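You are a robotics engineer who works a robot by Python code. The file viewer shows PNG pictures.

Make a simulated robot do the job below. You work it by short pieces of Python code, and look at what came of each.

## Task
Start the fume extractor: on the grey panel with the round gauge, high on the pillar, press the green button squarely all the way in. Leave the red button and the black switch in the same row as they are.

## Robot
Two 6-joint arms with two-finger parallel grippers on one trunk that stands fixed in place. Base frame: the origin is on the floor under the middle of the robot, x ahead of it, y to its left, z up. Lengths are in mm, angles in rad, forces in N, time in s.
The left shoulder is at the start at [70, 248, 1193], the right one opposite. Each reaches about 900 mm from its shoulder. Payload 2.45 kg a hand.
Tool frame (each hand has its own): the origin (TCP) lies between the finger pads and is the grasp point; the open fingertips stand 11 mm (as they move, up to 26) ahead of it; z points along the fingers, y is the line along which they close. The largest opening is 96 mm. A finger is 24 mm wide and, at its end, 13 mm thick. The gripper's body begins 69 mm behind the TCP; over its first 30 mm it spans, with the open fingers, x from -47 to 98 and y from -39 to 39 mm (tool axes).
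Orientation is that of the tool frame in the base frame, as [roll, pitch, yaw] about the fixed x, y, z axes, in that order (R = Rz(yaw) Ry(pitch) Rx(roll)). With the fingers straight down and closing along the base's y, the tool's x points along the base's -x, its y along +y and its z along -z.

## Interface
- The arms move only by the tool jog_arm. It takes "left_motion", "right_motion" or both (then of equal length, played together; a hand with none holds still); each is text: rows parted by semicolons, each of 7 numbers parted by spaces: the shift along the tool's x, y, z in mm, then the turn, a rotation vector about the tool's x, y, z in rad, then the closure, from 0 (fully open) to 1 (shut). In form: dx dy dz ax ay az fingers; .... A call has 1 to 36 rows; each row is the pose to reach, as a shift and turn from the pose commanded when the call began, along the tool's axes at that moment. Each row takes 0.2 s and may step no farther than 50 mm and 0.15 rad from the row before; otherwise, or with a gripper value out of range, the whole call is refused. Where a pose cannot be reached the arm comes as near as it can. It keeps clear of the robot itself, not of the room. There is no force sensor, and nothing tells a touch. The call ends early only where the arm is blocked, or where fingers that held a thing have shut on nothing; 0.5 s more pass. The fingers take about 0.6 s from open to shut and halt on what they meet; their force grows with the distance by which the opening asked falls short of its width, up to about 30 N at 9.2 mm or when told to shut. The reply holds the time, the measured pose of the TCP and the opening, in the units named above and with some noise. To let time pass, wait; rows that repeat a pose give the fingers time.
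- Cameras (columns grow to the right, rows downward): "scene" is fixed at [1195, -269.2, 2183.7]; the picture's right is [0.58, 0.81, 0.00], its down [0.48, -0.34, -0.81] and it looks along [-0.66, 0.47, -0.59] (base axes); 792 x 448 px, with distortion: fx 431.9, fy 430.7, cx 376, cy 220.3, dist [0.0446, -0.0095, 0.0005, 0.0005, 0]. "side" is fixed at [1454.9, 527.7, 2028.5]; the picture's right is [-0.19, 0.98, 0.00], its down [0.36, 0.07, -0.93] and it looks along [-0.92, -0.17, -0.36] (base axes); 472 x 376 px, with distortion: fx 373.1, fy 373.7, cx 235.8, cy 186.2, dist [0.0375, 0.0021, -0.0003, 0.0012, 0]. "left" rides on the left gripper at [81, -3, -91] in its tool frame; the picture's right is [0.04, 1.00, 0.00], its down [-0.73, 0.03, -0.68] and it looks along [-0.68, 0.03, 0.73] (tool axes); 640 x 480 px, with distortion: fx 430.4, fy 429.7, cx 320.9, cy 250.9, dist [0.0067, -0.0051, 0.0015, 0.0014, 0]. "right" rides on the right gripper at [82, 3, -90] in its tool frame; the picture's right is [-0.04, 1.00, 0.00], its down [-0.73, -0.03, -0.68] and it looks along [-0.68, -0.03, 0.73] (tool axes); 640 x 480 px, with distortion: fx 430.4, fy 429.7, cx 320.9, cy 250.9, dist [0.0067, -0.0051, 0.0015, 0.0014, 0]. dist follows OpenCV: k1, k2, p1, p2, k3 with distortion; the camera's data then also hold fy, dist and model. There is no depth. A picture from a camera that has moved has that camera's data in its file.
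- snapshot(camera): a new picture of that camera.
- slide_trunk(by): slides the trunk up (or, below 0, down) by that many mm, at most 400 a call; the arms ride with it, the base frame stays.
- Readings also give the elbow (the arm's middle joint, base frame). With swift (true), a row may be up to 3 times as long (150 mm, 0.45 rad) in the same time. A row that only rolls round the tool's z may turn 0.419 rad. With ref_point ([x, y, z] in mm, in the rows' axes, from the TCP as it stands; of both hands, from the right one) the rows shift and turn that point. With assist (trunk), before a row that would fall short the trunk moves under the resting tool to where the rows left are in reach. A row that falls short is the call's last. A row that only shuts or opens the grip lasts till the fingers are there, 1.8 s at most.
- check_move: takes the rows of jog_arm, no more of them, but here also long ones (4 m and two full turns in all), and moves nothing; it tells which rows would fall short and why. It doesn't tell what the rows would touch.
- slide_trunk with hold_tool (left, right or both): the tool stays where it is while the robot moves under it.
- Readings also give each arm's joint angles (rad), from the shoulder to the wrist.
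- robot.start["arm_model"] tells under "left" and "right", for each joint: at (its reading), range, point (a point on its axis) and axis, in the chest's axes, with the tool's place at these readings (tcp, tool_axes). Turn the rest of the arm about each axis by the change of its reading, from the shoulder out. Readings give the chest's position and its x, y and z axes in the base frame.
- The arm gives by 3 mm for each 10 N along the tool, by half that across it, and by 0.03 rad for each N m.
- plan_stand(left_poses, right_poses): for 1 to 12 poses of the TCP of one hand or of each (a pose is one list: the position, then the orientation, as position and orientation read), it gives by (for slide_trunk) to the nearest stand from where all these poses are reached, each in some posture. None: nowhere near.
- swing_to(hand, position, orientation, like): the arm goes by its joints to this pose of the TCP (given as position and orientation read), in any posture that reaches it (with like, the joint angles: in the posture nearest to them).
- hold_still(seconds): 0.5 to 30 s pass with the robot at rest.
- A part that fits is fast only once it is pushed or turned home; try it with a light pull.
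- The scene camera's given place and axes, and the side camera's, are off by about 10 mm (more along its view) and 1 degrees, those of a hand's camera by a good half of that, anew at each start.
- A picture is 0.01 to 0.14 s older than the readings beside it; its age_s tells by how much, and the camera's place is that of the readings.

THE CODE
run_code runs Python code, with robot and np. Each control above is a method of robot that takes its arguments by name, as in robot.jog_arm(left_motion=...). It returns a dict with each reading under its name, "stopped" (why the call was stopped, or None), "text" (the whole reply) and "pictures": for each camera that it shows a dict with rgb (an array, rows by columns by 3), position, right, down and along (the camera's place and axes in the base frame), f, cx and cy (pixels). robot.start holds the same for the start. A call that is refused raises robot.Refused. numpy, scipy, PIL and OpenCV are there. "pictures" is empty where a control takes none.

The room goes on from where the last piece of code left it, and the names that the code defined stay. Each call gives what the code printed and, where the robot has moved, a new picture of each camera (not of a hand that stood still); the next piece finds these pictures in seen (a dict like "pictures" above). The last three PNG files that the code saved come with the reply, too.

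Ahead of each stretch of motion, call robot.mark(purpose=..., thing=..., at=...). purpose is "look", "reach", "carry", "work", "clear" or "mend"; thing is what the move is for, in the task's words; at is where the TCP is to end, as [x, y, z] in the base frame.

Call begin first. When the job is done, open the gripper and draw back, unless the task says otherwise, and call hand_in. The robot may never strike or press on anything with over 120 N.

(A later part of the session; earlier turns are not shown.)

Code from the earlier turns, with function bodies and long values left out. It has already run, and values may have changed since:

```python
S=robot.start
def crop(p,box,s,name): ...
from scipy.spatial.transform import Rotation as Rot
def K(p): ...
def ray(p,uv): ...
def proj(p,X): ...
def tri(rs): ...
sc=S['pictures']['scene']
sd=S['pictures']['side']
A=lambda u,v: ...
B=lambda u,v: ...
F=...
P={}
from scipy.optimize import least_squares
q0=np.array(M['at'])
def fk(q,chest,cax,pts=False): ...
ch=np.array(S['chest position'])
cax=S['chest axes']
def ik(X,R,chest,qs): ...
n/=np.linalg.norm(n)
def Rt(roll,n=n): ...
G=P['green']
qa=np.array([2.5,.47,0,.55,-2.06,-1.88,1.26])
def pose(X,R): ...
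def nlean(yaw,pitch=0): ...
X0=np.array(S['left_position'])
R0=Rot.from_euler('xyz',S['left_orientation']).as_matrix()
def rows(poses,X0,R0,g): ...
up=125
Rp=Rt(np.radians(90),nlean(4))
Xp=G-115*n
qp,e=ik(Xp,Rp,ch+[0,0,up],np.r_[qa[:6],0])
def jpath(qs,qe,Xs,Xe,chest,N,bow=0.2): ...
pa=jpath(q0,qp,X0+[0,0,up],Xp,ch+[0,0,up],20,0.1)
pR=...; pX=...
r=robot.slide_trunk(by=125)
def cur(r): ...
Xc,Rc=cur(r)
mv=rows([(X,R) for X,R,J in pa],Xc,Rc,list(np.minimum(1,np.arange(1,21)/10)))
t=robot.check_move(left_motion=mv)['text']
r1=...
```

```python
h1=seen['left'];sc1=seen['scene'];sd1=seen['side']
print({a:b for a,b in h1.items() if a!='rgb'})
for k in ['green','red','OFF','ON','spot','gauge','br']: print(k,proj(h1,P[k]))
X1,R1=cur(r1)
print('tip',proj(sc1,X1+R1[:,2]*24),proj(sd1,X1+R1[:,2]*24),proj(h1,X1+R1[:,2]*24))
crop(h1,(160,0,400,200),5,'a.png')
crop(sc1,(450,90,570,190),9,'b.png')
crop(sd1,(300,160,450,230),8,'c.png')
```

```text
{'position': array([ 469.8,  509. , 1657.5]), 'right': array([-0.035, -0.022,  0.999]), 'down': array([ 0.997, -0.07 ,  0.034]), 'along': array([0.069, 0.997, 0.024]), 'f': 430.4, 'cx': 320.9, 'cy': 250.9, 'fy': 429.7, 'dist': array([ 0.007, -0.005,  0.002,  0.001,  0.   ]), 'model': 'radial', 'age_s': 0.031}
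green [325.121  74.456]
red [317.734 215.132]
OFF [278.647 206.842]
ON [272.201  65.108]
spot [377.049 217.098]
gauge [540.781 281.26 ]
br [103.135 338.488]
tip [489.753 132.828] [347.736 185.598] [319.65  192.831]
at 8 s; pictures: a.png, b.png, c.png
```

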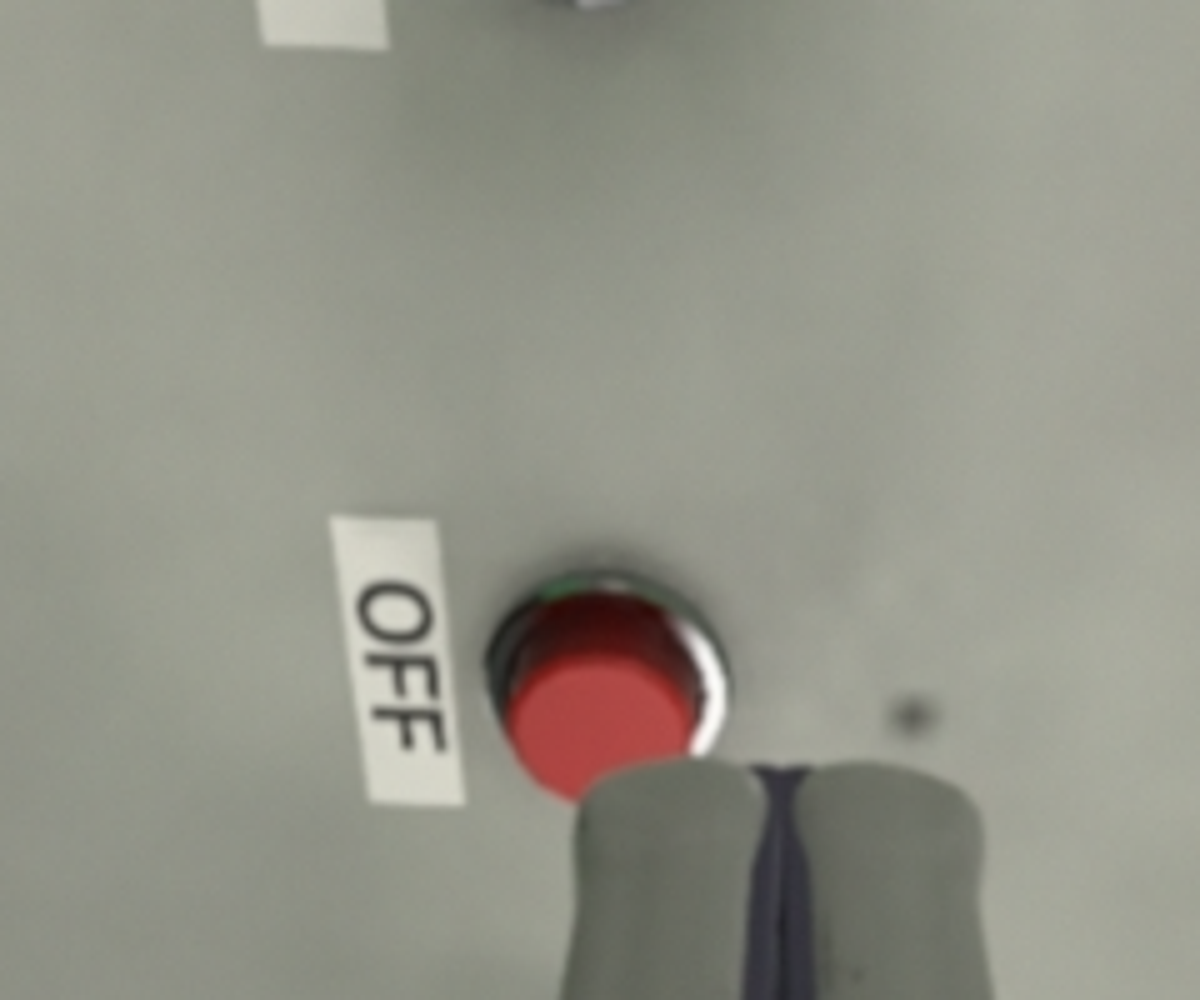

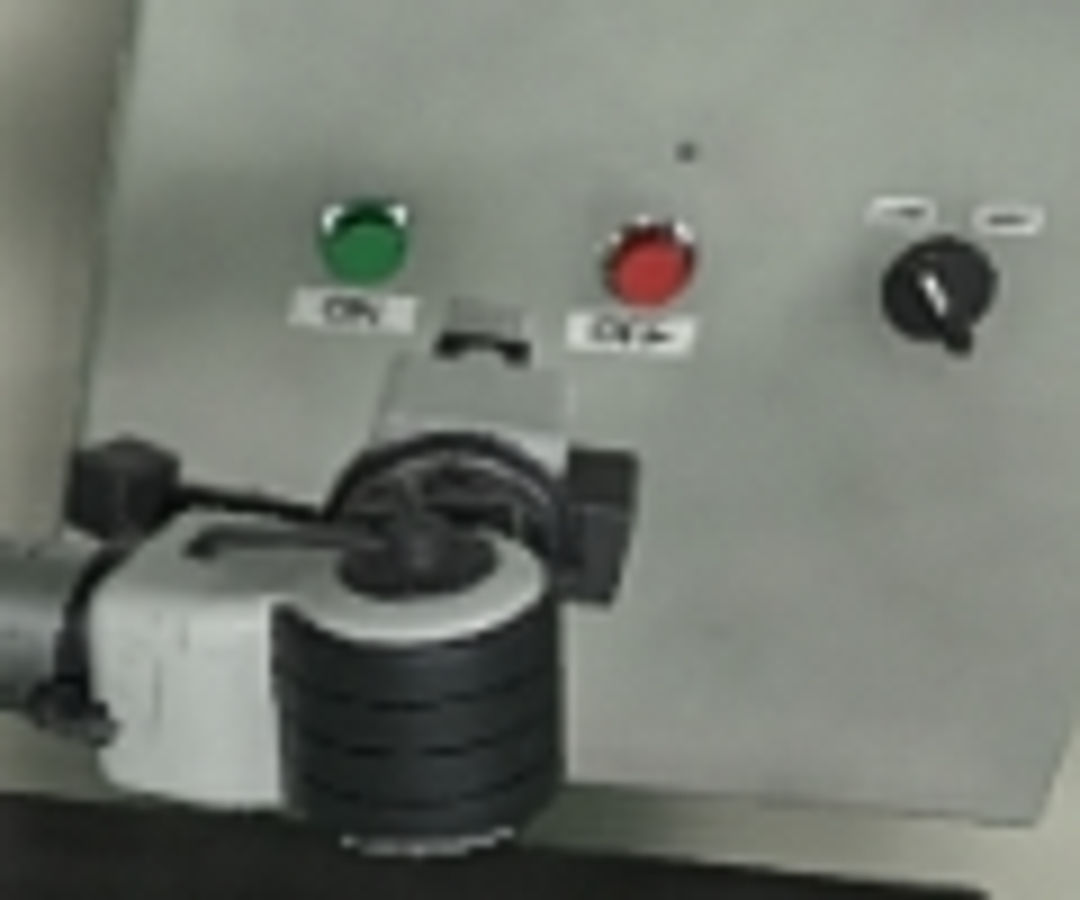

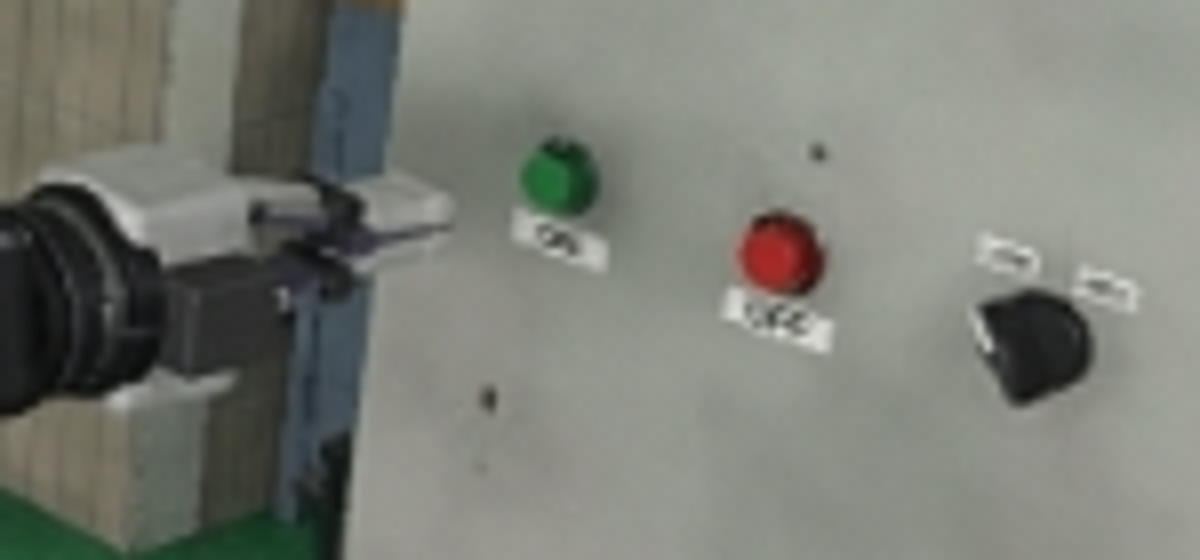

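```python
def adj(p,x):
    C=np.c_[p['right'],p['down'],p['along']]
    u,s,vt=np.linalg.svd(C);C=u@vt
    C2=C@Rot.from_rotvec(x[3:6]).as_matrix()
    q=dict(p);q['position']=p['position']+C@x[:3];q['right'],q['down'],q['along']=C2.T
    return q
H=lambda u,v:(160+(u+.5)/5-.5,(v+.5)/5-.5)
obs=[]
for k,(a,b) in F.items():
    obs+= [(0,sc,k,A(*a),.4),(1,sd,k,B(*b),.4)]
obs+=[(2,h1,'red',H(600,730),1.),(2,h1,'OFF',H(398,664),1.),(2,h1,'spot',H(912,716),1.),(2,h1,'gauge',(515,210),2.),(2,h1,'br',(68,291),2.)]
known=[(0,sc1,X1+R1@[0,12,22],(503.9,123.2),1.),(1,sd1,X1+R1@[-10,0,24],(356,187.9),1.),(2,h1,X1+R1@[11,0,24],(316,153.5),4.)]
names=list(F)
def solve(obs,known):
    def f(x):
        cs=x[:18].reshape(3,6);pts=dict(zip(names,x[18:].reshape(-1,3)));res=[]
        for c,p,k,uv,s in obs: res+=list((proj(adj(p,cs[c]),pts[k])-uv)/s)
        for c,p,X,uv,s in known: res+=list((proj(adj(p,cs[c]),X)-uv)/s)
        for c,w in zip(cs,(1,1,.5)): res+=list(c/(w*np.array([8,8,15,.015,.015,.015])))
        for a,b in [('green','red'),('ON','OFF'),('bl','br'),('lab_bl','lab_br'),('tfl','tfr'),('tbl','tfl')]: res.append((pts[a][2]-pts[b][2])/1.)
        return np.array(res)
    r=least_squares(f,np.r_[np.zeros(18),np.concatenate([P[k] for k in names])],x_scale='jac')
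    cov=np.linalg.inv(r.jac.T@r.jac)
    print('cost',r.cost,'sd green',np.sqrt(np.diag(cov))[18:21])
    return r.x[:18].reshape(3,6),dict(zip(names,r.x[18:].reshape(-1,3)))
cs,Q=solve(obs,known);print(cs)
for k in names: print(k,Q[k])
def plane(Q):
    pl=np.array([Q[k] for k in ['COlab','ON','OFF','spot','spot2','spot3','bl','br','lab_bl','lab_br']])
    c=pl.mean(0);u,s,vt=np.linalg.svd(pl-c);m=vt[2]*np.sign(vt[2]@n);print(m,(pl-c)@m,(Q['green']-c)@m,(Q['red']-c)@m);return c,m
plane(Q);print(R1.T@(Q['green']-X1))
```

```text
cost 9.512046587156266 sd green [2.758 2.855 1.566]
[[-8.416  5.606 14.431 -0.01  -0.015 -0.018]
 [ 1.188 -4.519 -2.568  0.    -0.014  0.008]
 [ 1.362  2.579  0.02  -0.002  0.002  0.003]]
green [ 362.928  704.759 1639.706]
red [ 428.458  768.847 1639.347]
CO [ 359.823  709.364 1841.551]
COlab [ 357.873  710.674 1812.096]
led [ 359.576  708.569 1740.473]
gauge [ 461.568  806.783 1800.529]
ON [ 358.343  709.355 1614.125]
OFF [ 421.061  774.094 1613.911]
spot [ 424.225  777.772 1676.807]
spot2 [ 342.154  693.6   1541.142]
spot3 [ 478.168  833.166 1904.504]
bl [ 297.631  652.78  1441.431]
br [ 543.219  900.065 1441.422]
lab_bl [ 364.292  719.195 1940.851]
lab_br [ 477.89   833.714 1940.152]
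tbl [ 285.788  634.87  1412.899]
tbr [ 540.367  884.1   1413.946]
tfl [ 390.277  532.768 1413.196]
tfr [ 641.328  782.942 1413.387]
tBl [ 389.46   530.957 1142.031]
[-0.712  0.702 -0.   ] [-0.331 -1.543 -0.781 -0.469 -1.05  -0.072  2.04   0.658  1.045  0.502] -8.040672241819285 -9.738561840318932
[ 41.325 -19.612 128.636]
at 8 s; pictures: none, as the robot has not moved
```

```python
G=Q['green'];n=np.array([-0.712,0.702,0]);n/=np.linalg.norm(n)
q1=np.array(r1['left_joint angles']);ch1=np.array(r1['chest position'])
off=X1-fk(q1,ch1,cax)[0];print(off,Rot.from_matrix(R1@fk(q1,ch1,cax)[1].T).as_rotvec())
for lean in [0,2,4,6]:
  print('lean',lean)
  for dz in [0,-20,-40,-60,-80]:
    out=[]
    R=Rt(np.pi/2,nlean(lean))
    for d in [10,30,65,100]:
        q,e=ik(G-d*n-off,R,ch1+[0,0,dz],q1)
        out.append(f"d{d}: el{q[3]:.2f} w{q[5]:.3f} e{e:4.1f}")
    print(dz,' | '.join(out),robot.check_move(left_motion=rows([(G-d*n-[0,0,dz],R) for d in (65,30,10)],X1,R1,1))['text'][:130])
```

```text
[ 5.763  1.15  -2.783] [-0.001  0.006  0.   ]
lean 0
0 d10: el0.92 w-2.007 e22.1 | d30: el0.88 w-2.007 e24.0 | d65: el0.80 w-2.007 e26.9 | d100: el0.67 w-2.007 e28.8 left hand would fall short: row 1, 2, 3 (row 1: joint 5 at its end (1 is at the shoulder); short by 44.0 mm and 0.07 rad; the last
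-20 d10: el0.89 w-2.007 e13.3 | d30: el0.85 w-2.007 e15.2 | d65: el0.75 w-2.007 e18.0 | d100: el0.61 w-2.007 e19.5 left hand would fall short: row 1, 2, 3 (row 1: joint 5 at its end (1 is at the shoulder); short by 35.0 mm and 0.052 rad; the las
-40 d10: el0.86 w-2.007 e 3.7 | d30: el0.81 w-2.007 e 5.7 | d65: el0.71 w-2.007 e 8.4 | d100: el0.57 w-2.007 e 9.4 left hand would fall short: row 1 (row 1: joint 5 at its end (1 is at the shoulder); short by 19.0 mm and 0.035 rad; the last pose
-60 d10: el0.78 w-1.981 e 0.0 | d30: el0.74 w-1.989 e 0.0 | d65: el0.66 w-1.999 e 0.0 | d100: el0.53 w-2.000 e 0.0 every row is in reach
-80 d10: el0.65 w-1.930 e 0.0 | d30: el0.60 w-1.938 e 0.0 | d65: el0.49 w-1.941 e 0.0 | d100: el0.18 w-1.897 e 0.8 every row is in reach
lean 2
0 d10: el1.00 w-2.007 e18.5 | d30: el0.96 w-2.007 e20.2 | d65: el0.90 w-2.007 e22.8 | d100: el0.81 w-2.007 e25.0 left hand would fall short: row 1, 2, 3 (row 1: joint 5 at its end (1 is at the shoulder); short by 38.0 mm and 0.052 rad; the las
-20 d10: el0.96 w-2.007 e 9.9 | d30: el0.93 w-2.007 e11.7 | d65: el0.85 w-2.007 e14.5 | d100: el0.74 w-2.007 e16.6 left hand would fall short: row 1, 2, 3 (row 1: joint 5 at its end (1 is at the shoulder); short by 29.0 mm and 0.035 rad; the las
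-40 d10: el0.93 w-2.007 e 0.6 | d30: el0.89 w-2.007 e 2.5 | d65: el0.80 w-2.007 e 5.4 | d100: el0.69 w-2.007 e 7.2 left hand would fall short: row 1 (row 1: joint 5 at its end (1 is at the shoulder); short by 6.0 mm and 0.0 rad; another posture 
-60 d10: el0.83 w-1.971 e 0.0 | d30: el0.80 w-1.979 e 0.0 | d65: el0.73 w-1.989 e 0.0 | d100: el0.62 w-1.995 e 0.0 every row is in reach
-80 d10: el0.71 w-1.925 e 0.0 | d30: el0.67 w-1.933 e 0.0 | d65: el0.58 w-1.941 e 0.0 | d100: el0.41 w-1.934 e 0.0 every row is in reach
lean 4
0 d10: el1.06 w-2.007 e14.5 | d30: el1.04 w-2.007 e15.9 | d65: el0.98 w-2.007 e17.9 | d100: el0.90 w-2.007 e19.9 left hand would fall short: row 1, 2, 3 (row 1: joint 5 at its end (1 is at the shoulder); short by 33.0 mm and 0.017 rad; the las
-20 d10: el1.03 w-2.007 e 6.0 | d30: el1.00 w-2.007 e 7.6 | d65: el0.93 w-2.007 e10.1 | d100: el0.84 w-2.007 e12.2 left hand would fall short: row 1, 2, 3 (row 1: joint 5 at its end (1 is at the shoulder); short by 18.0 mm and 0.017 rad; the las
-40 d10: el0.98 w-1.996 e 0.0 | d30: el0.95 w-2.002 e 0.0 | d65: el0.88 w-2.007 e 1.4 | d100: el0.78 w-2.007 e 3.5 every row is in reach
-60 d10: el0.88 w-1.959 e 0.0 | d30: el0.85 w-1.967 e 0.0 | d65: el0.79 w-1.978 e 0.0 | d100: el0.69 w-1.985 e 0.0 every row is in reach
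-80 d10: el0.77 w-1.916 e 0.0 | d30: el0.74 w-1.925 e 0.0 | d65: el0.65 w-1.935 e 0.0 | d100: el0.53 w-1.937 e 0.0 every row is in reach
lean 6
0 d10: el1.13 w-2.007 e10.1 | d30: el1.10 w-2.007 e11.1 | d65: el1.05 w-2.007 e12.6 | d100: el0.98 w-2.007 e14.0 left hand would fall short: row 1, 2, 3 (row 1: joint 5 at its end (1 is at the shoulder); short by 24.0 mm and 0.0 rad; the last 
-20 d10: el1.09 w-2.007 e 1.7 | d30: el1.06 w-2.007 e 3.0 | d65: el1.00 w-2.007 e 5.0 | d100: el0.92 w-2.007 e 6.9 every row is in reach
-40 d10: el1.02 w-1.981 e 0.0 | d30: el1.00 w-1.987 e 0.0 | d65: el0.94 w-1.996 e 0.0 | d100: el0.86 w-2.003 e 0.0 every row is in reach
-60 d10: el0.93 w-1.946 e 0.0 | d30: el0.90 w-1.953 e 0.0 | d65: el0.84 w-1.964 e 0.0 | d100: el0.75 w-1.972 e 0.0 every row is in reach
-80 d10: el0.83 w-1.905 e 0.0 | d30: el0.80 w-1.914 e 0.0 | d65: el0.72 w-1.925 e 0.0 | d100: el0.61 w-1.931 e 0.0 every row is in reach
at 8 s; pictures: scene, side
```

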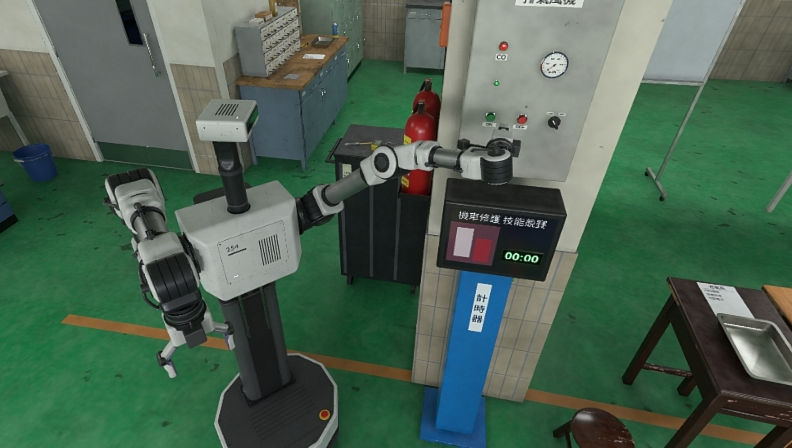

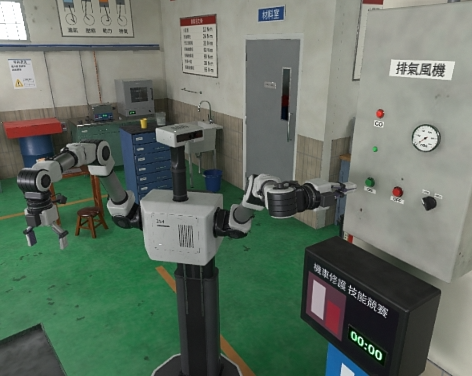

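```python
Rq=Rt(np.pi/2,n);Xq=G-65*n
robot.mark(purpose="reach",thing="green button",at=[float(v) for v in Xq])
r=robot.slide_trunk(by=-72);print(r['text'])
Xc,Rc=cur(r)
def line(Xa,Ra,Xb,Rb,ss):
    w=Rot.from_matrix(Ra.T@Rb).as_rotvec()
    return [(Xa+(Xb-Xa)*s,Ra@Rot.from_rotvec(w*s).as_matrix()) for s in ss]
mv=rows(line(Xc,Rc,Xq,Rq,[.1,.3,.55,.78,.93,1]),Xc,Rc,1)
t=robot.check_move(left_motion=mv)['text'];print(t)
if 'every row' in t and r['stopped'] is None:
    r2=robot.jog_arm(left_motion=mv);print(r2['text'],Xq)
```

```text
time_s: 9.1
left_position: [476.7, 629.8, 1589.0]
left_orientation: [1.573, -0.001, -2.466]
left_opening: 0.0
left_joint angles: [2.473, 0.351, 0.0, 0.672, -1.923, -1.962, -0.204]
left_elbow: [312.3, 377.0, 1503.7]
right_position: [565.2, -246.9, 1377.1]
right_orientation: [-3.141, -0.002, 3.141]
right_opening: 95.9
right_joint angles: [2.74, 0.0, 0.0, 1.25, 0.0, -1.489, 0.0]
right_elbow: [244.3, -247.3, 1577.7]
trunk travel left (down, up): [-730.0, 110.0]
chest position: [3.9, 1.7, 1246.2]
chest axes: [[1.0, 0.0, -0.004], [0.0, 1.0, -0.0009], [0.004, 0.0009, 1.0]]
every row is in reach
time_s: 10.7
left_position: [408.7, 660.5, 1639.2]
left_orientation: [1.571, -0.004, -2.353]
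left_opening: 0.0
left_joint angles: [2.555, 0.419, 0.0, 0.595, -2.079, -1.974, -0.354]
left_elbow: [287.7, 403.0, 1513.3]
right_position: [565.3, -246.8, 1376.9]
right_orientation: [-3.141, -0.002, 3.141]
right_opening: 95.9
right_joint angles: [2.737, 0.0, 0.0, 1.248, 0.0, -1.489, 0.0]
right_elbow: [243.0, -247.3, 1579.4]
left joints allow a turn about the tool's z of: [2.618, -3.316]
trunk travel left (down, up): [-730.0, 110.0]
chest position: [3.4, 1.9, 1246.2]
chest axes: [[1.0, 0.0, -0.0036], [0.0, 1.0, -0.0011], [0.0036, 0.0011, 1.0]] [ 409.214  659.123 1639.706]
at 11 s; pictures: scene, right, left, side
```

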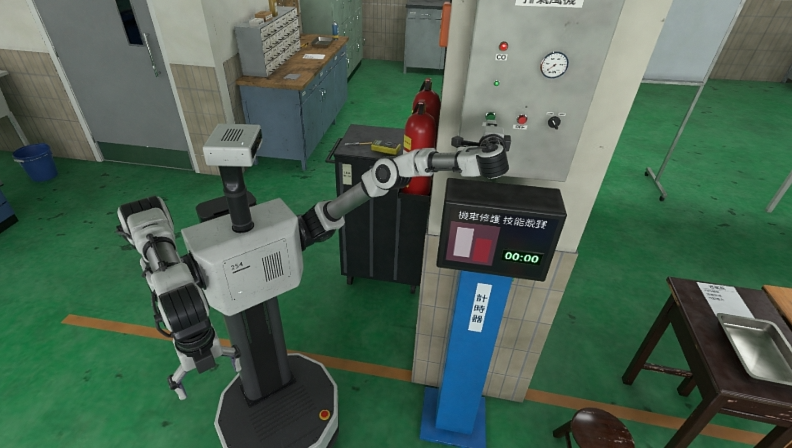

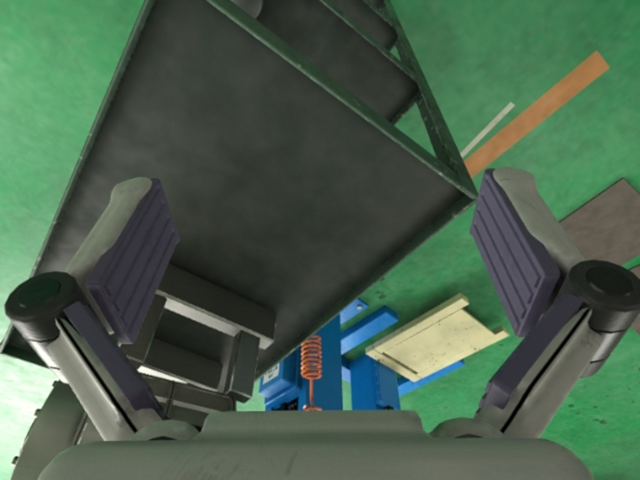

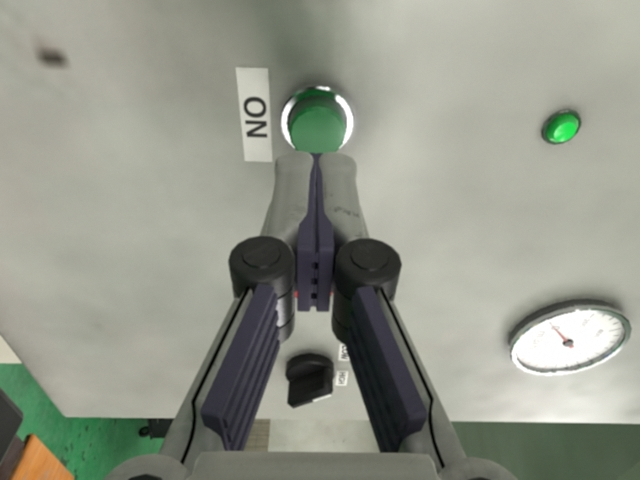

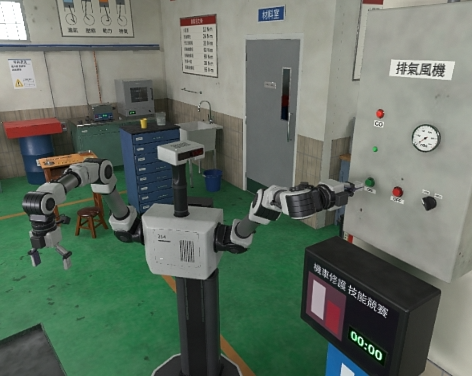

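```python
h2=seen['left'];sc2=seen['scene'];sd2=seen['side'];X2,R2=cur(r2)
for k in ['green','ON','led','spot2','gauge','br']: print(k,proj(adj(h2,cs[2]),Q[k]))
crop(h2,(220,50,380,190),7,'a.png')
crop(sc2,(460,95,540,155),12,'b.png')
crop(sd2,(330,165,410,215),12,'c.png')
```

```text
green [316.976 123.614]
ON [253.554 114.286]
led [564.331 126.29 ]
spot2 [47.938 48.805]
gauge [566.419 340.627]
br [ 64.484 414.326]
at 11 s; pictures: a.png, b.png, c.png
```

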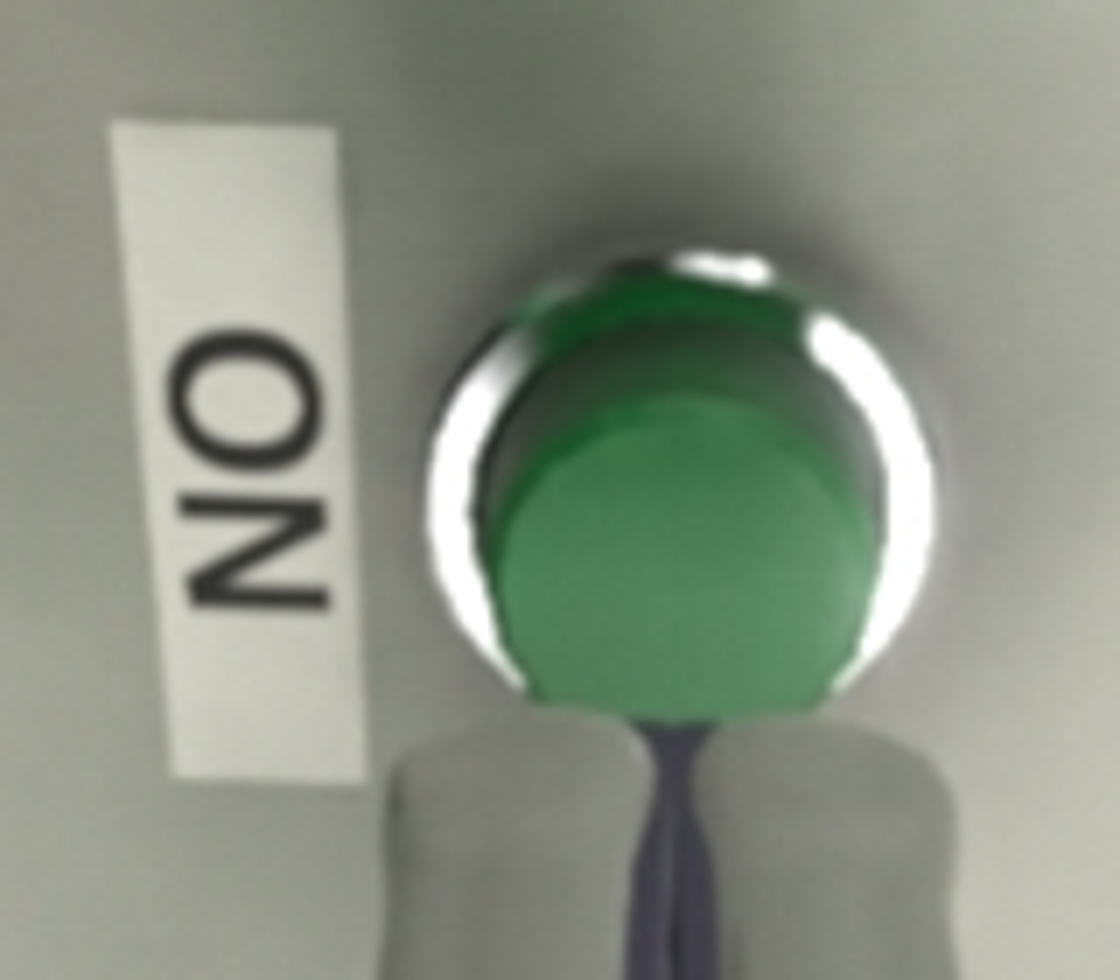

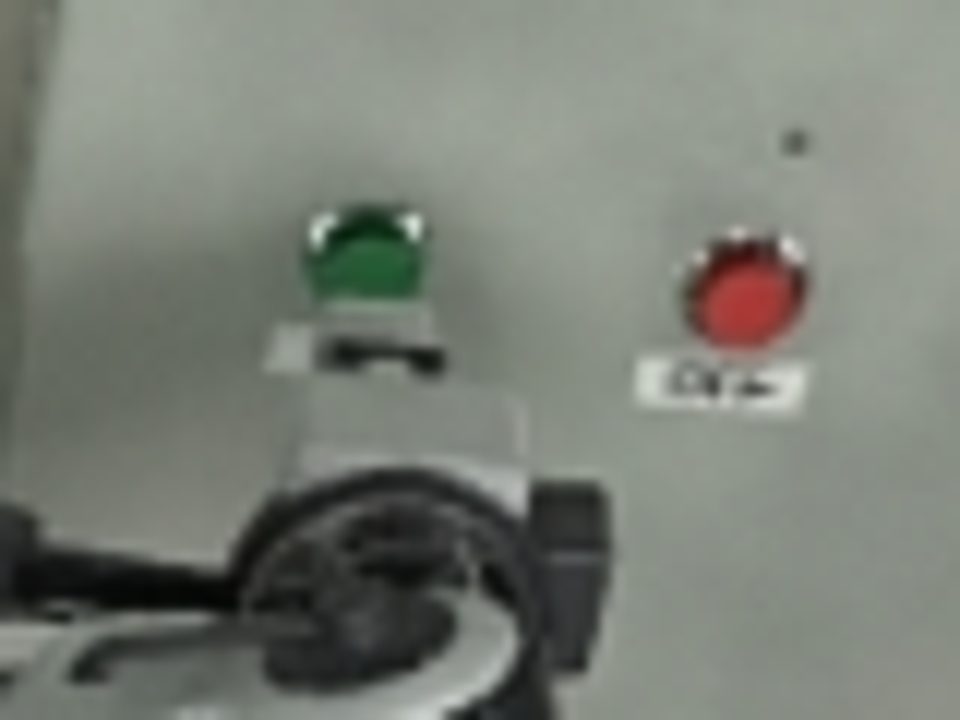

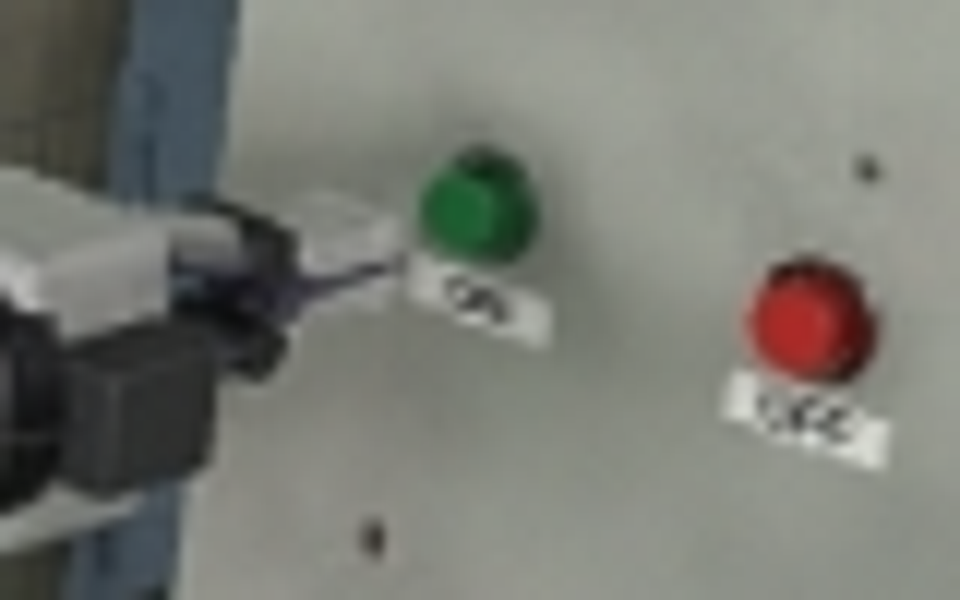

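```python
H2=lambda u,v:(220+(u+.5)/7-.5,50+(v+.5)/7-.5)
def diag(c):
    h=[np.r_[p,1.] for p in c];x=np.cross(np.cross(h[0],h[2]),np.cross(h[1],h[3]));return x[:2]/x[2]
P.update(Q);P['c1']=Q['ON']+[12,12,-6];P['c2']=Q['ON']+[12,12,6]
names=list(F)+['c1','c2']
obs2=[o for o in obs if not(o[0]==2 and o[2]=='OFF') and o[2] not in('green','red')]
obs2+=[(0,sc,'green',(450+365.5/9-.5,90+254.5/9-.5),.4),(0,sc,'red',(450+648.5/9-.5,90+276.5/9-.5),.4),(1,sd,'green',(330+460.5/12-.5,165+214.5/12-.5),.4),(1,sd,'red',(330+794.5/12-.5,165+327.5/12-.5),.4),(2,h1,'red',H(600,730),1.)]
obs2+=[(2,h1,'OFF',H(*diag([(330,516),(436,521),(467,805),(370,801)])),.7),(2,h1,'c1',H(265,45),.7),(2,h1,'c2',H(389,49),.7),
(2,h2,'c1',H2(174,777),.7),(2,h2,'c2',H2(366,785),.7),(2,h2,'ON',H2(*diag([(109,120),(335,127),(366,785),(174,777)])),.7),(2,h2,'green',H2(683,580),1.),(2,h2,'spot2',(52,57),2.),(2,h2,'gauge',(568,343),1.5),(2,h2,'br',(64,417),2.),(2,h2,'led',(563,128),2.)]
known2=known+[(1,sd2,X2+R2@[-10,0,24],(330+408/12-.5,165+263/12-.5),1.),(0,sc2,X2+R2@[0,12,22],(460+378/12-.5,95+302/12-.5),1.)]
cs2,Q2=solve(obs2,known2);print(cs2);c,m=plane(Q2)
print(Q2['green'],'in tool',R2.T@(Q2['green']-X2),'ON',R2.T@(Q2['ON']-X2),'normal in tool',R2.T@m)
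hh=adj(h2,cs2[2]);dep=(Q2['green']-hh['position'])@hh['along'];print('cap dia',53*dep/430,'ring',72.6*(dep+7)/430)
o,d=ray(hh,(316,153.5));o=R2.T@(o-X2);d=R2.T@d
for z in (20,23,26): print('tip edge',o+d*(z-o[2])/d[2])
o,d=ray(hh,H2(680,505));o=R2.T@(o-X2);d=R2.T@d
for z in (66,69,72): print('ring',o+d*(z-o[2])/d[2])
```

```text
cost 11.076159910690365 sd green [1.382 2.04  1.023]
[[-8.858  2.456 24.944 -0.011 -0.012 -0.018]
 [ 2.712 -4.765  5.122  0.    -0.013  0.009]
 [ 1.574  2.165  1.202 -0.004  0.002  0.   ]]
[-0.712  0.702 -0.004] [-0.23  -1.559 -0.329  0.271 -2.299 -0.181  2.546  0.454  0.947  0.38 ] -12.546253739749044 -11.496113687964925
[ 367.753  701.1   1639.93 ] in tool [ 0.065  0.741 57.663] ON [ -0.404 -24.143  68.569] normal in tool [ 0.004 -0.003  1.   ]
cap dia 20.220592662689747 ring 28.88025720683846
tip edge [12.781  0.077 20.   ]
tip edge [11.038  0.118 23.   ]
tip edge [ 9.295  0.159 26.   ]
ring [ 0.256  0.493 66.   ]
ring [-1.22  0.53 69.  ]
ring [-2.696  0.567 72.   ]
at 11 s; pictures: none, as the robot has not moved
```

```python
zs=[8,19,27,32,35,38,41,43]
mv='; '.join(f'0 {0.6*min(1,z/27):.2f} {z} 0 0 0 1' for z in zs)
t=robot.check_move(left_motion=mv)['text'];print(t)
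if 'every row' in t:
    robot.mark(purpose="work",thing="green button",at=[float(v) for v in X2+R2@[0,.6,43]])
    r3=robot.jog_arm(left_motion=mv);print(r3['text'])
    X3,R3=cur(r3);print(R2.T@(X3-X2),Rot.from_matrix(R2.T@R3).as_rotvec())
    h3=robot.snapshot(camera='left')['pictures']['left'];sd3=robot.snapshot(camera='side')['pictures']['side']
    crop(h3,(200,80,420,240),5,'a.png');crop(sd3,(330,95,460,225),8,'c.png')
```

```text
every row is in reach
time_s: 12.7
left_position: [380.5, 688.1, 1639.9]
left_orientation: [1.566, 0.0, -2.355]
left_opening: 0.0
left_joint angles: [2.653, 0.483, 0.0, 0.71, -2.138, -1.963, -0.314]
left_elbow: [253.6, 425.2, 1527.3]
right_position: [564.7, -247.1, 1375.3]
right_orientation: [3.141, -0.004, 3.141]
right_opening: 95.9
right_joint angles: [2.74, 0.0, 0.0, 1.251, 0.0, -1.487, 0.0]
right_elbow: [245.8, -247.5, 1578.9]
left joints allow a turn about the tool's z of: [2.618, -3.316]
trunk travel left (down, up): [-730.0, 110.0]
chest position: [5.1, 0.1, 1244.1]
chest axes: [[1.0, -0.0004, -0.0047], [0.0004, 1.0, -0.0001], [0.0047, 0.0001, 1.0]]
[ 0.301  0.707 39.458] [-0.005 -0.002 -0.004]
at 13 s; pictures: scene, left, side, a.png, c.png
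```

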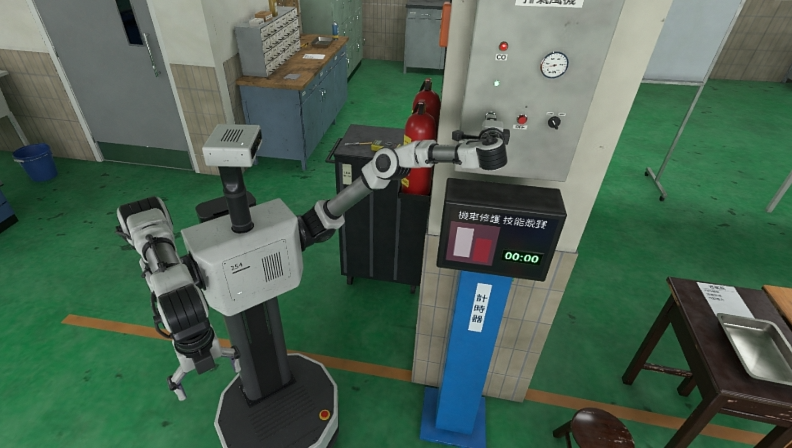

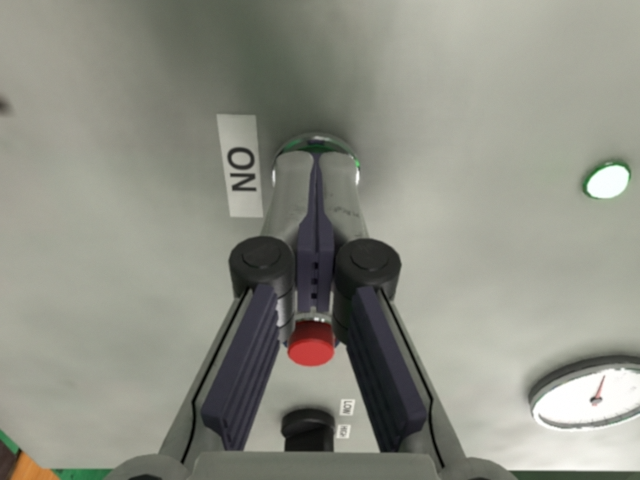

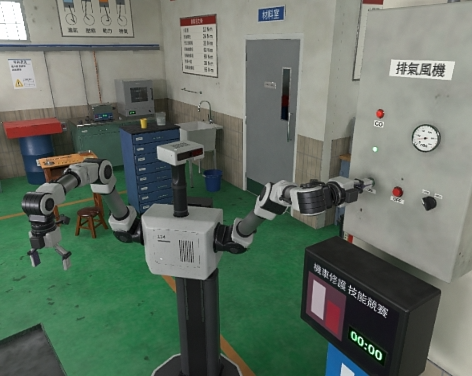

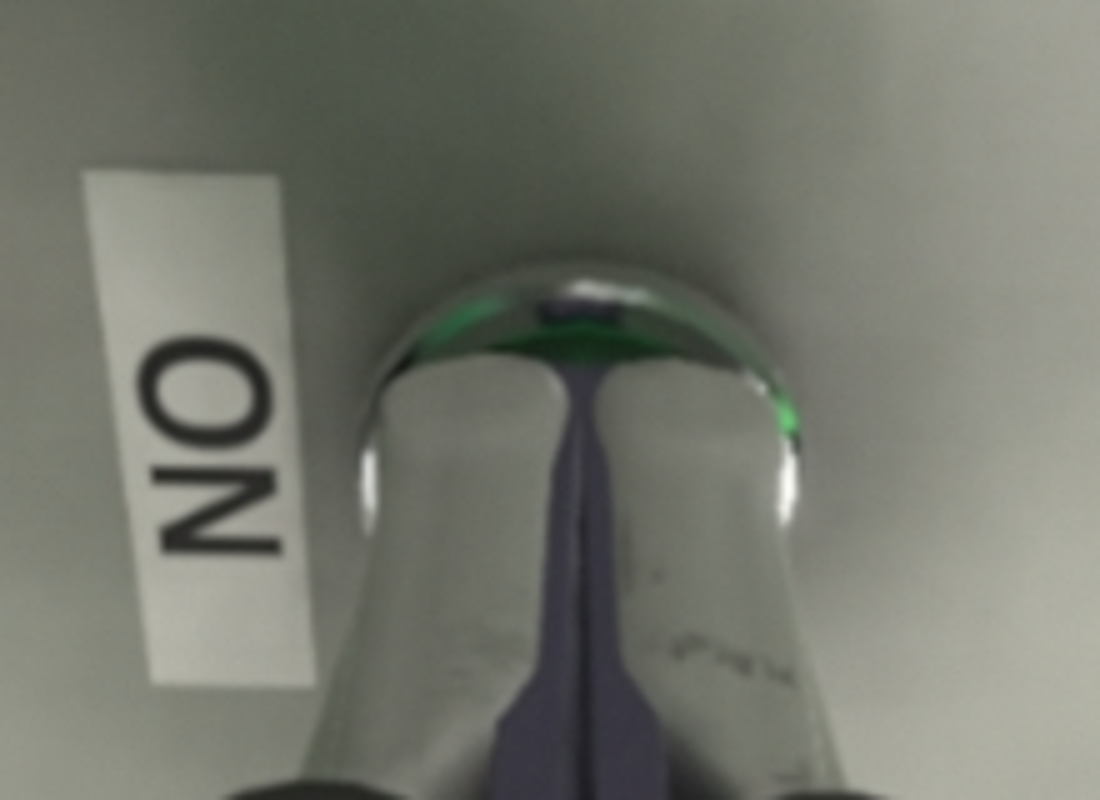

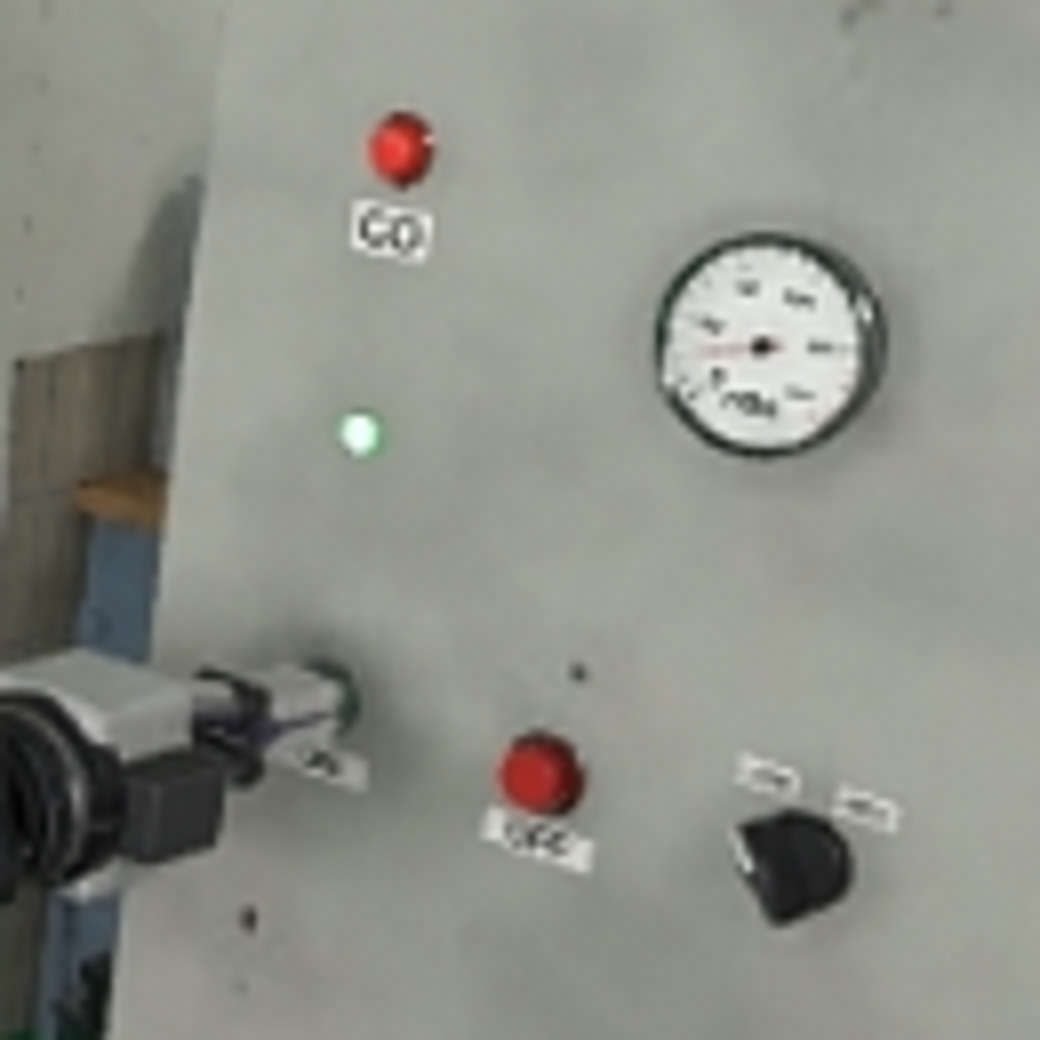

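```python
robot.mark(purpose="work",thing="green button",at=[float(v) for v in X2+R2@[0,.6,41]])
r4=robot.jog_arm(left_motion='0 0 3 0 0 0 1');print(r4['stopped'])
X4,R4=cur(r4);print(R2.T@(X4-X2),Rot.from_matrix(R2.T@R4).as_rotvec(),r4['left_joint angles'])
h4=robot.snapshot(camera='left')['pictures']['left'];crop(h4,(200,80,420,240),5,'a.png')
back='0 0 -8 0 0 0 1; 0 0 -25 0 0 0 1; 3 0 -50 0 0 0 0.8; 10 -3 -75 0 -0.03 0 0.45; 18 -6 -97 0 -0.06 0 0.1; 23 -9 -110 0 -0.09 0 0; 25 -10 -115 0 -0.1 0 0'
print(robot.check_move(left_motion=back)['text'])
```

```text
None
[ 0.301  0.707 39.599] [-0.003 -0.002 -0.002] [2.656, 0.483, 0.0, 0.712, -2.14, -1.963, -0.316]
left hand would fall short: row 5, 6, 7 (row 5: joint 5 at its end (1 is at the shoulder); short by 12.0 mm and 0.017 rad; the last pose is in reach with the trunk moved by -50.0 mm; with assist the robot looks for a place from which the rows are in reach)
at 13 s; pictures: scene, side, a.png
```

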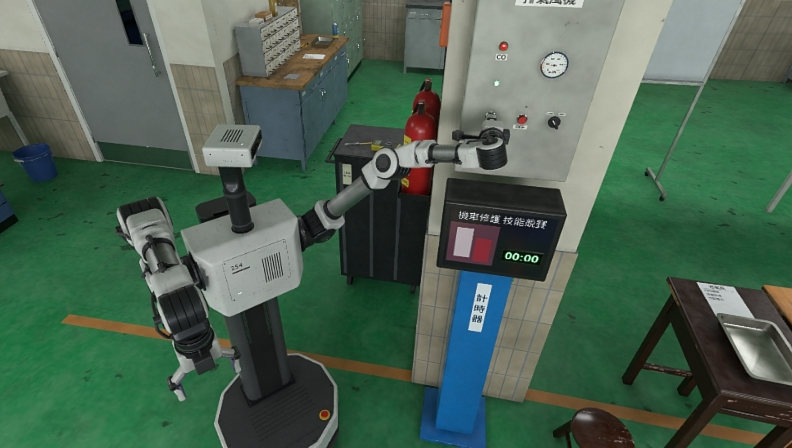

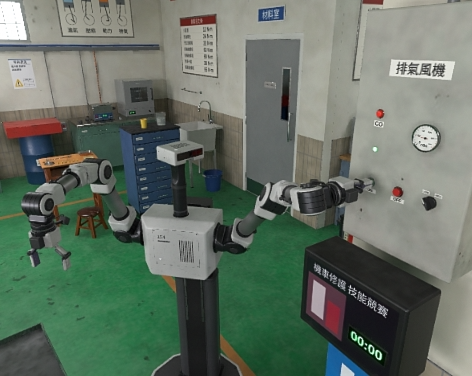

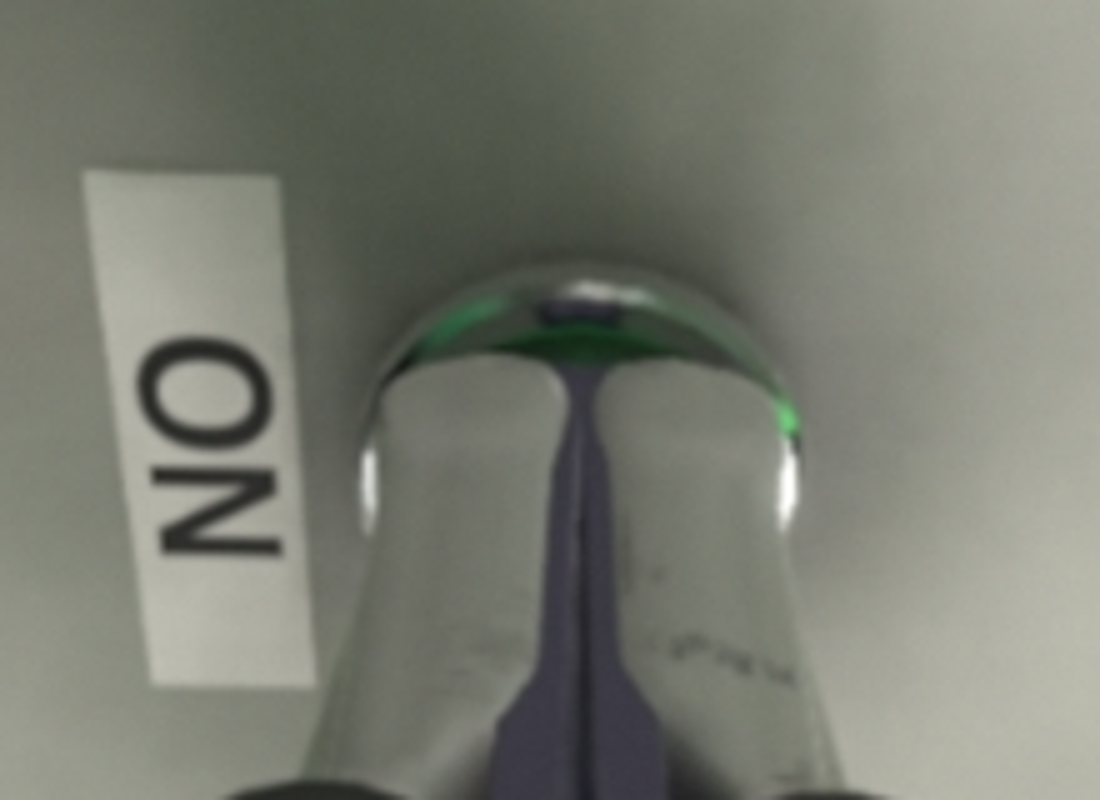

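```python
back='0 0 -10 0 0 0 1; 0 0 -30 0 0 0 1; 0 0 -58 0 -0.01 0 0.8; 0 0 -88 0 -0.04 0 0.45; 0 0 -116 0 -0.09 0 0.1; 0 0 -135 0 -0.13 0 0; 0 0 -143 0 -0.15 0 0'
t=robot.check_move(left_motion=back)['text'];print(t)
if 'every row' in t:
    robot.mark(purpose="clear",thing="green button",at=[float(v) for v in X2+R2@[0,.6,46-143]])
    r5=robot.jog_arm(left_motion=back);print(r5['text'])
    sd5=robot.snapshot(camera='side')['pictures']['side']
    crop(sd,(330,95,460,225),7,'b.png');crop(sd5,(330,95,460,225),7,'c.png')
```

```text
every row is in reach
time_s: 15.1
left_position: [477.2, 591.8, 1641.1]
left_orientation: [1.571, -0.003, -2.505]
left_opening: 95.9
left_joint angles: [2.454, 0.267, 0.0, 0.501, -1.932, -1.934, -0.38]
left_elbow: [322.5, 347.1, 1505.1]
right_position: [564.2, -247.1, 1375.2]
right_orientation: [-3.141, -0.002, 3.141]
right_opening: 95.9
right_joint angles: [2.74, 0.0, 0.0, 1.251, 0.0, -1.487, 0.0]
right_elbow: [245.8, -247.5, 1578.9]
left joints allow a turn about the tool's z of: [2.618, -3.316]
trunk travel left (down, up): [-730.0, 110.0]
chest position: [5.0, 0.4, 1246.4]
chest axes: [[1.0, 0.0, -0.0038], [0.0, 1.0, -0.0009], [0.0038, 0.0009, 1.0]]
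at 15 s; pictures: scene, left, side, b.png, c.png
```

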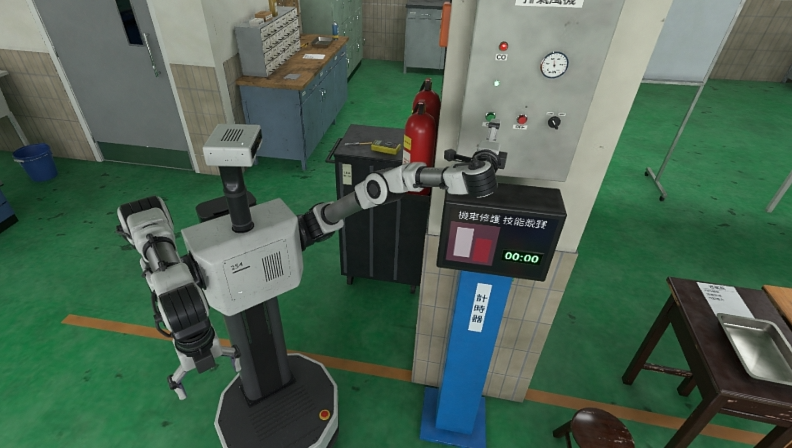

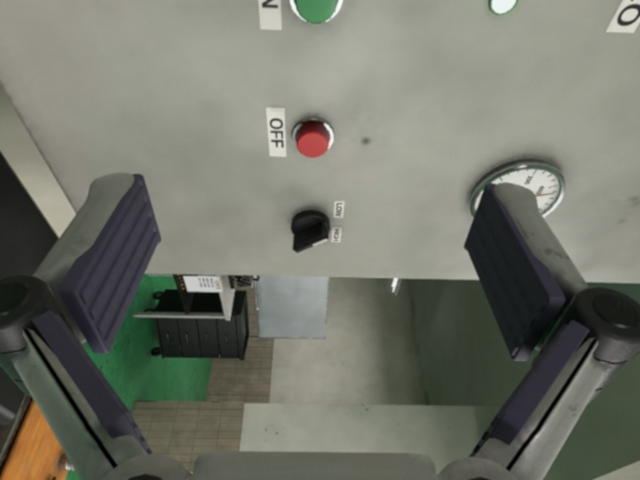

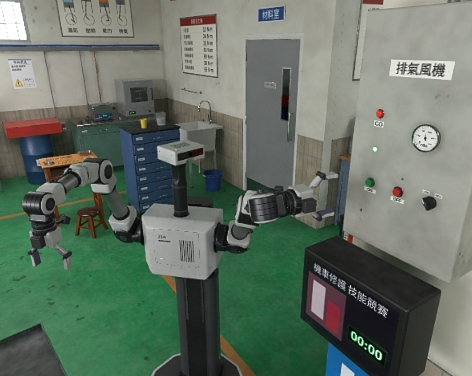

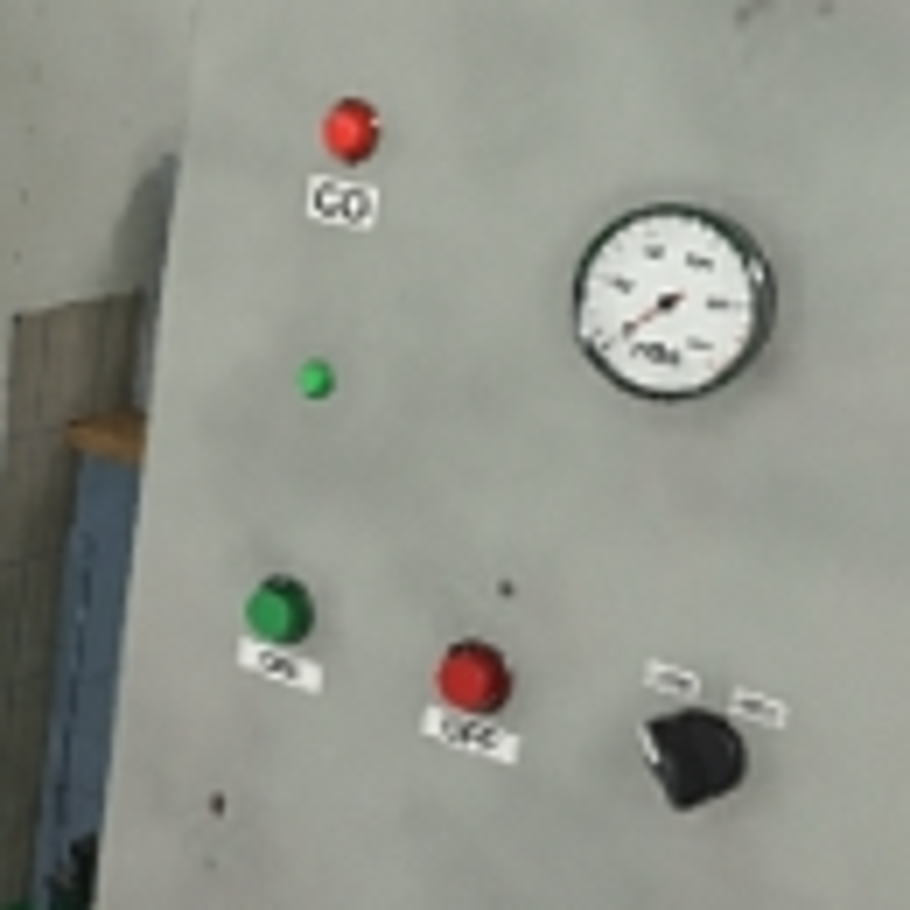

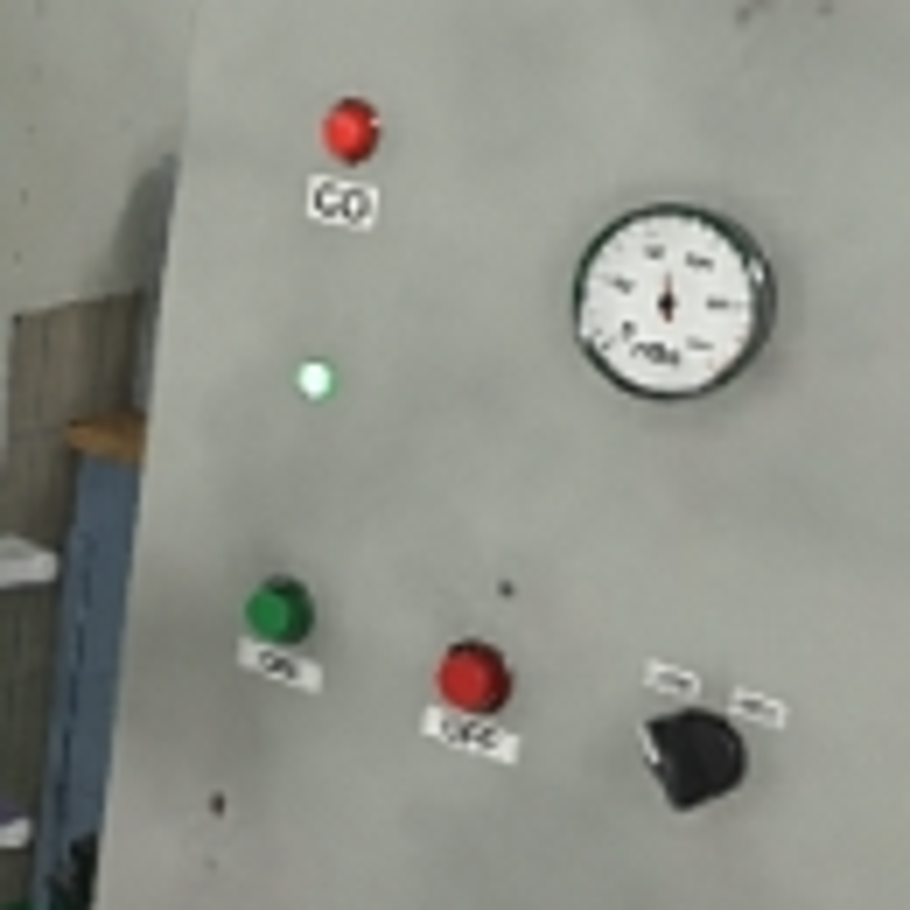

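Request:
hand_in()

```text
Handed in.
```

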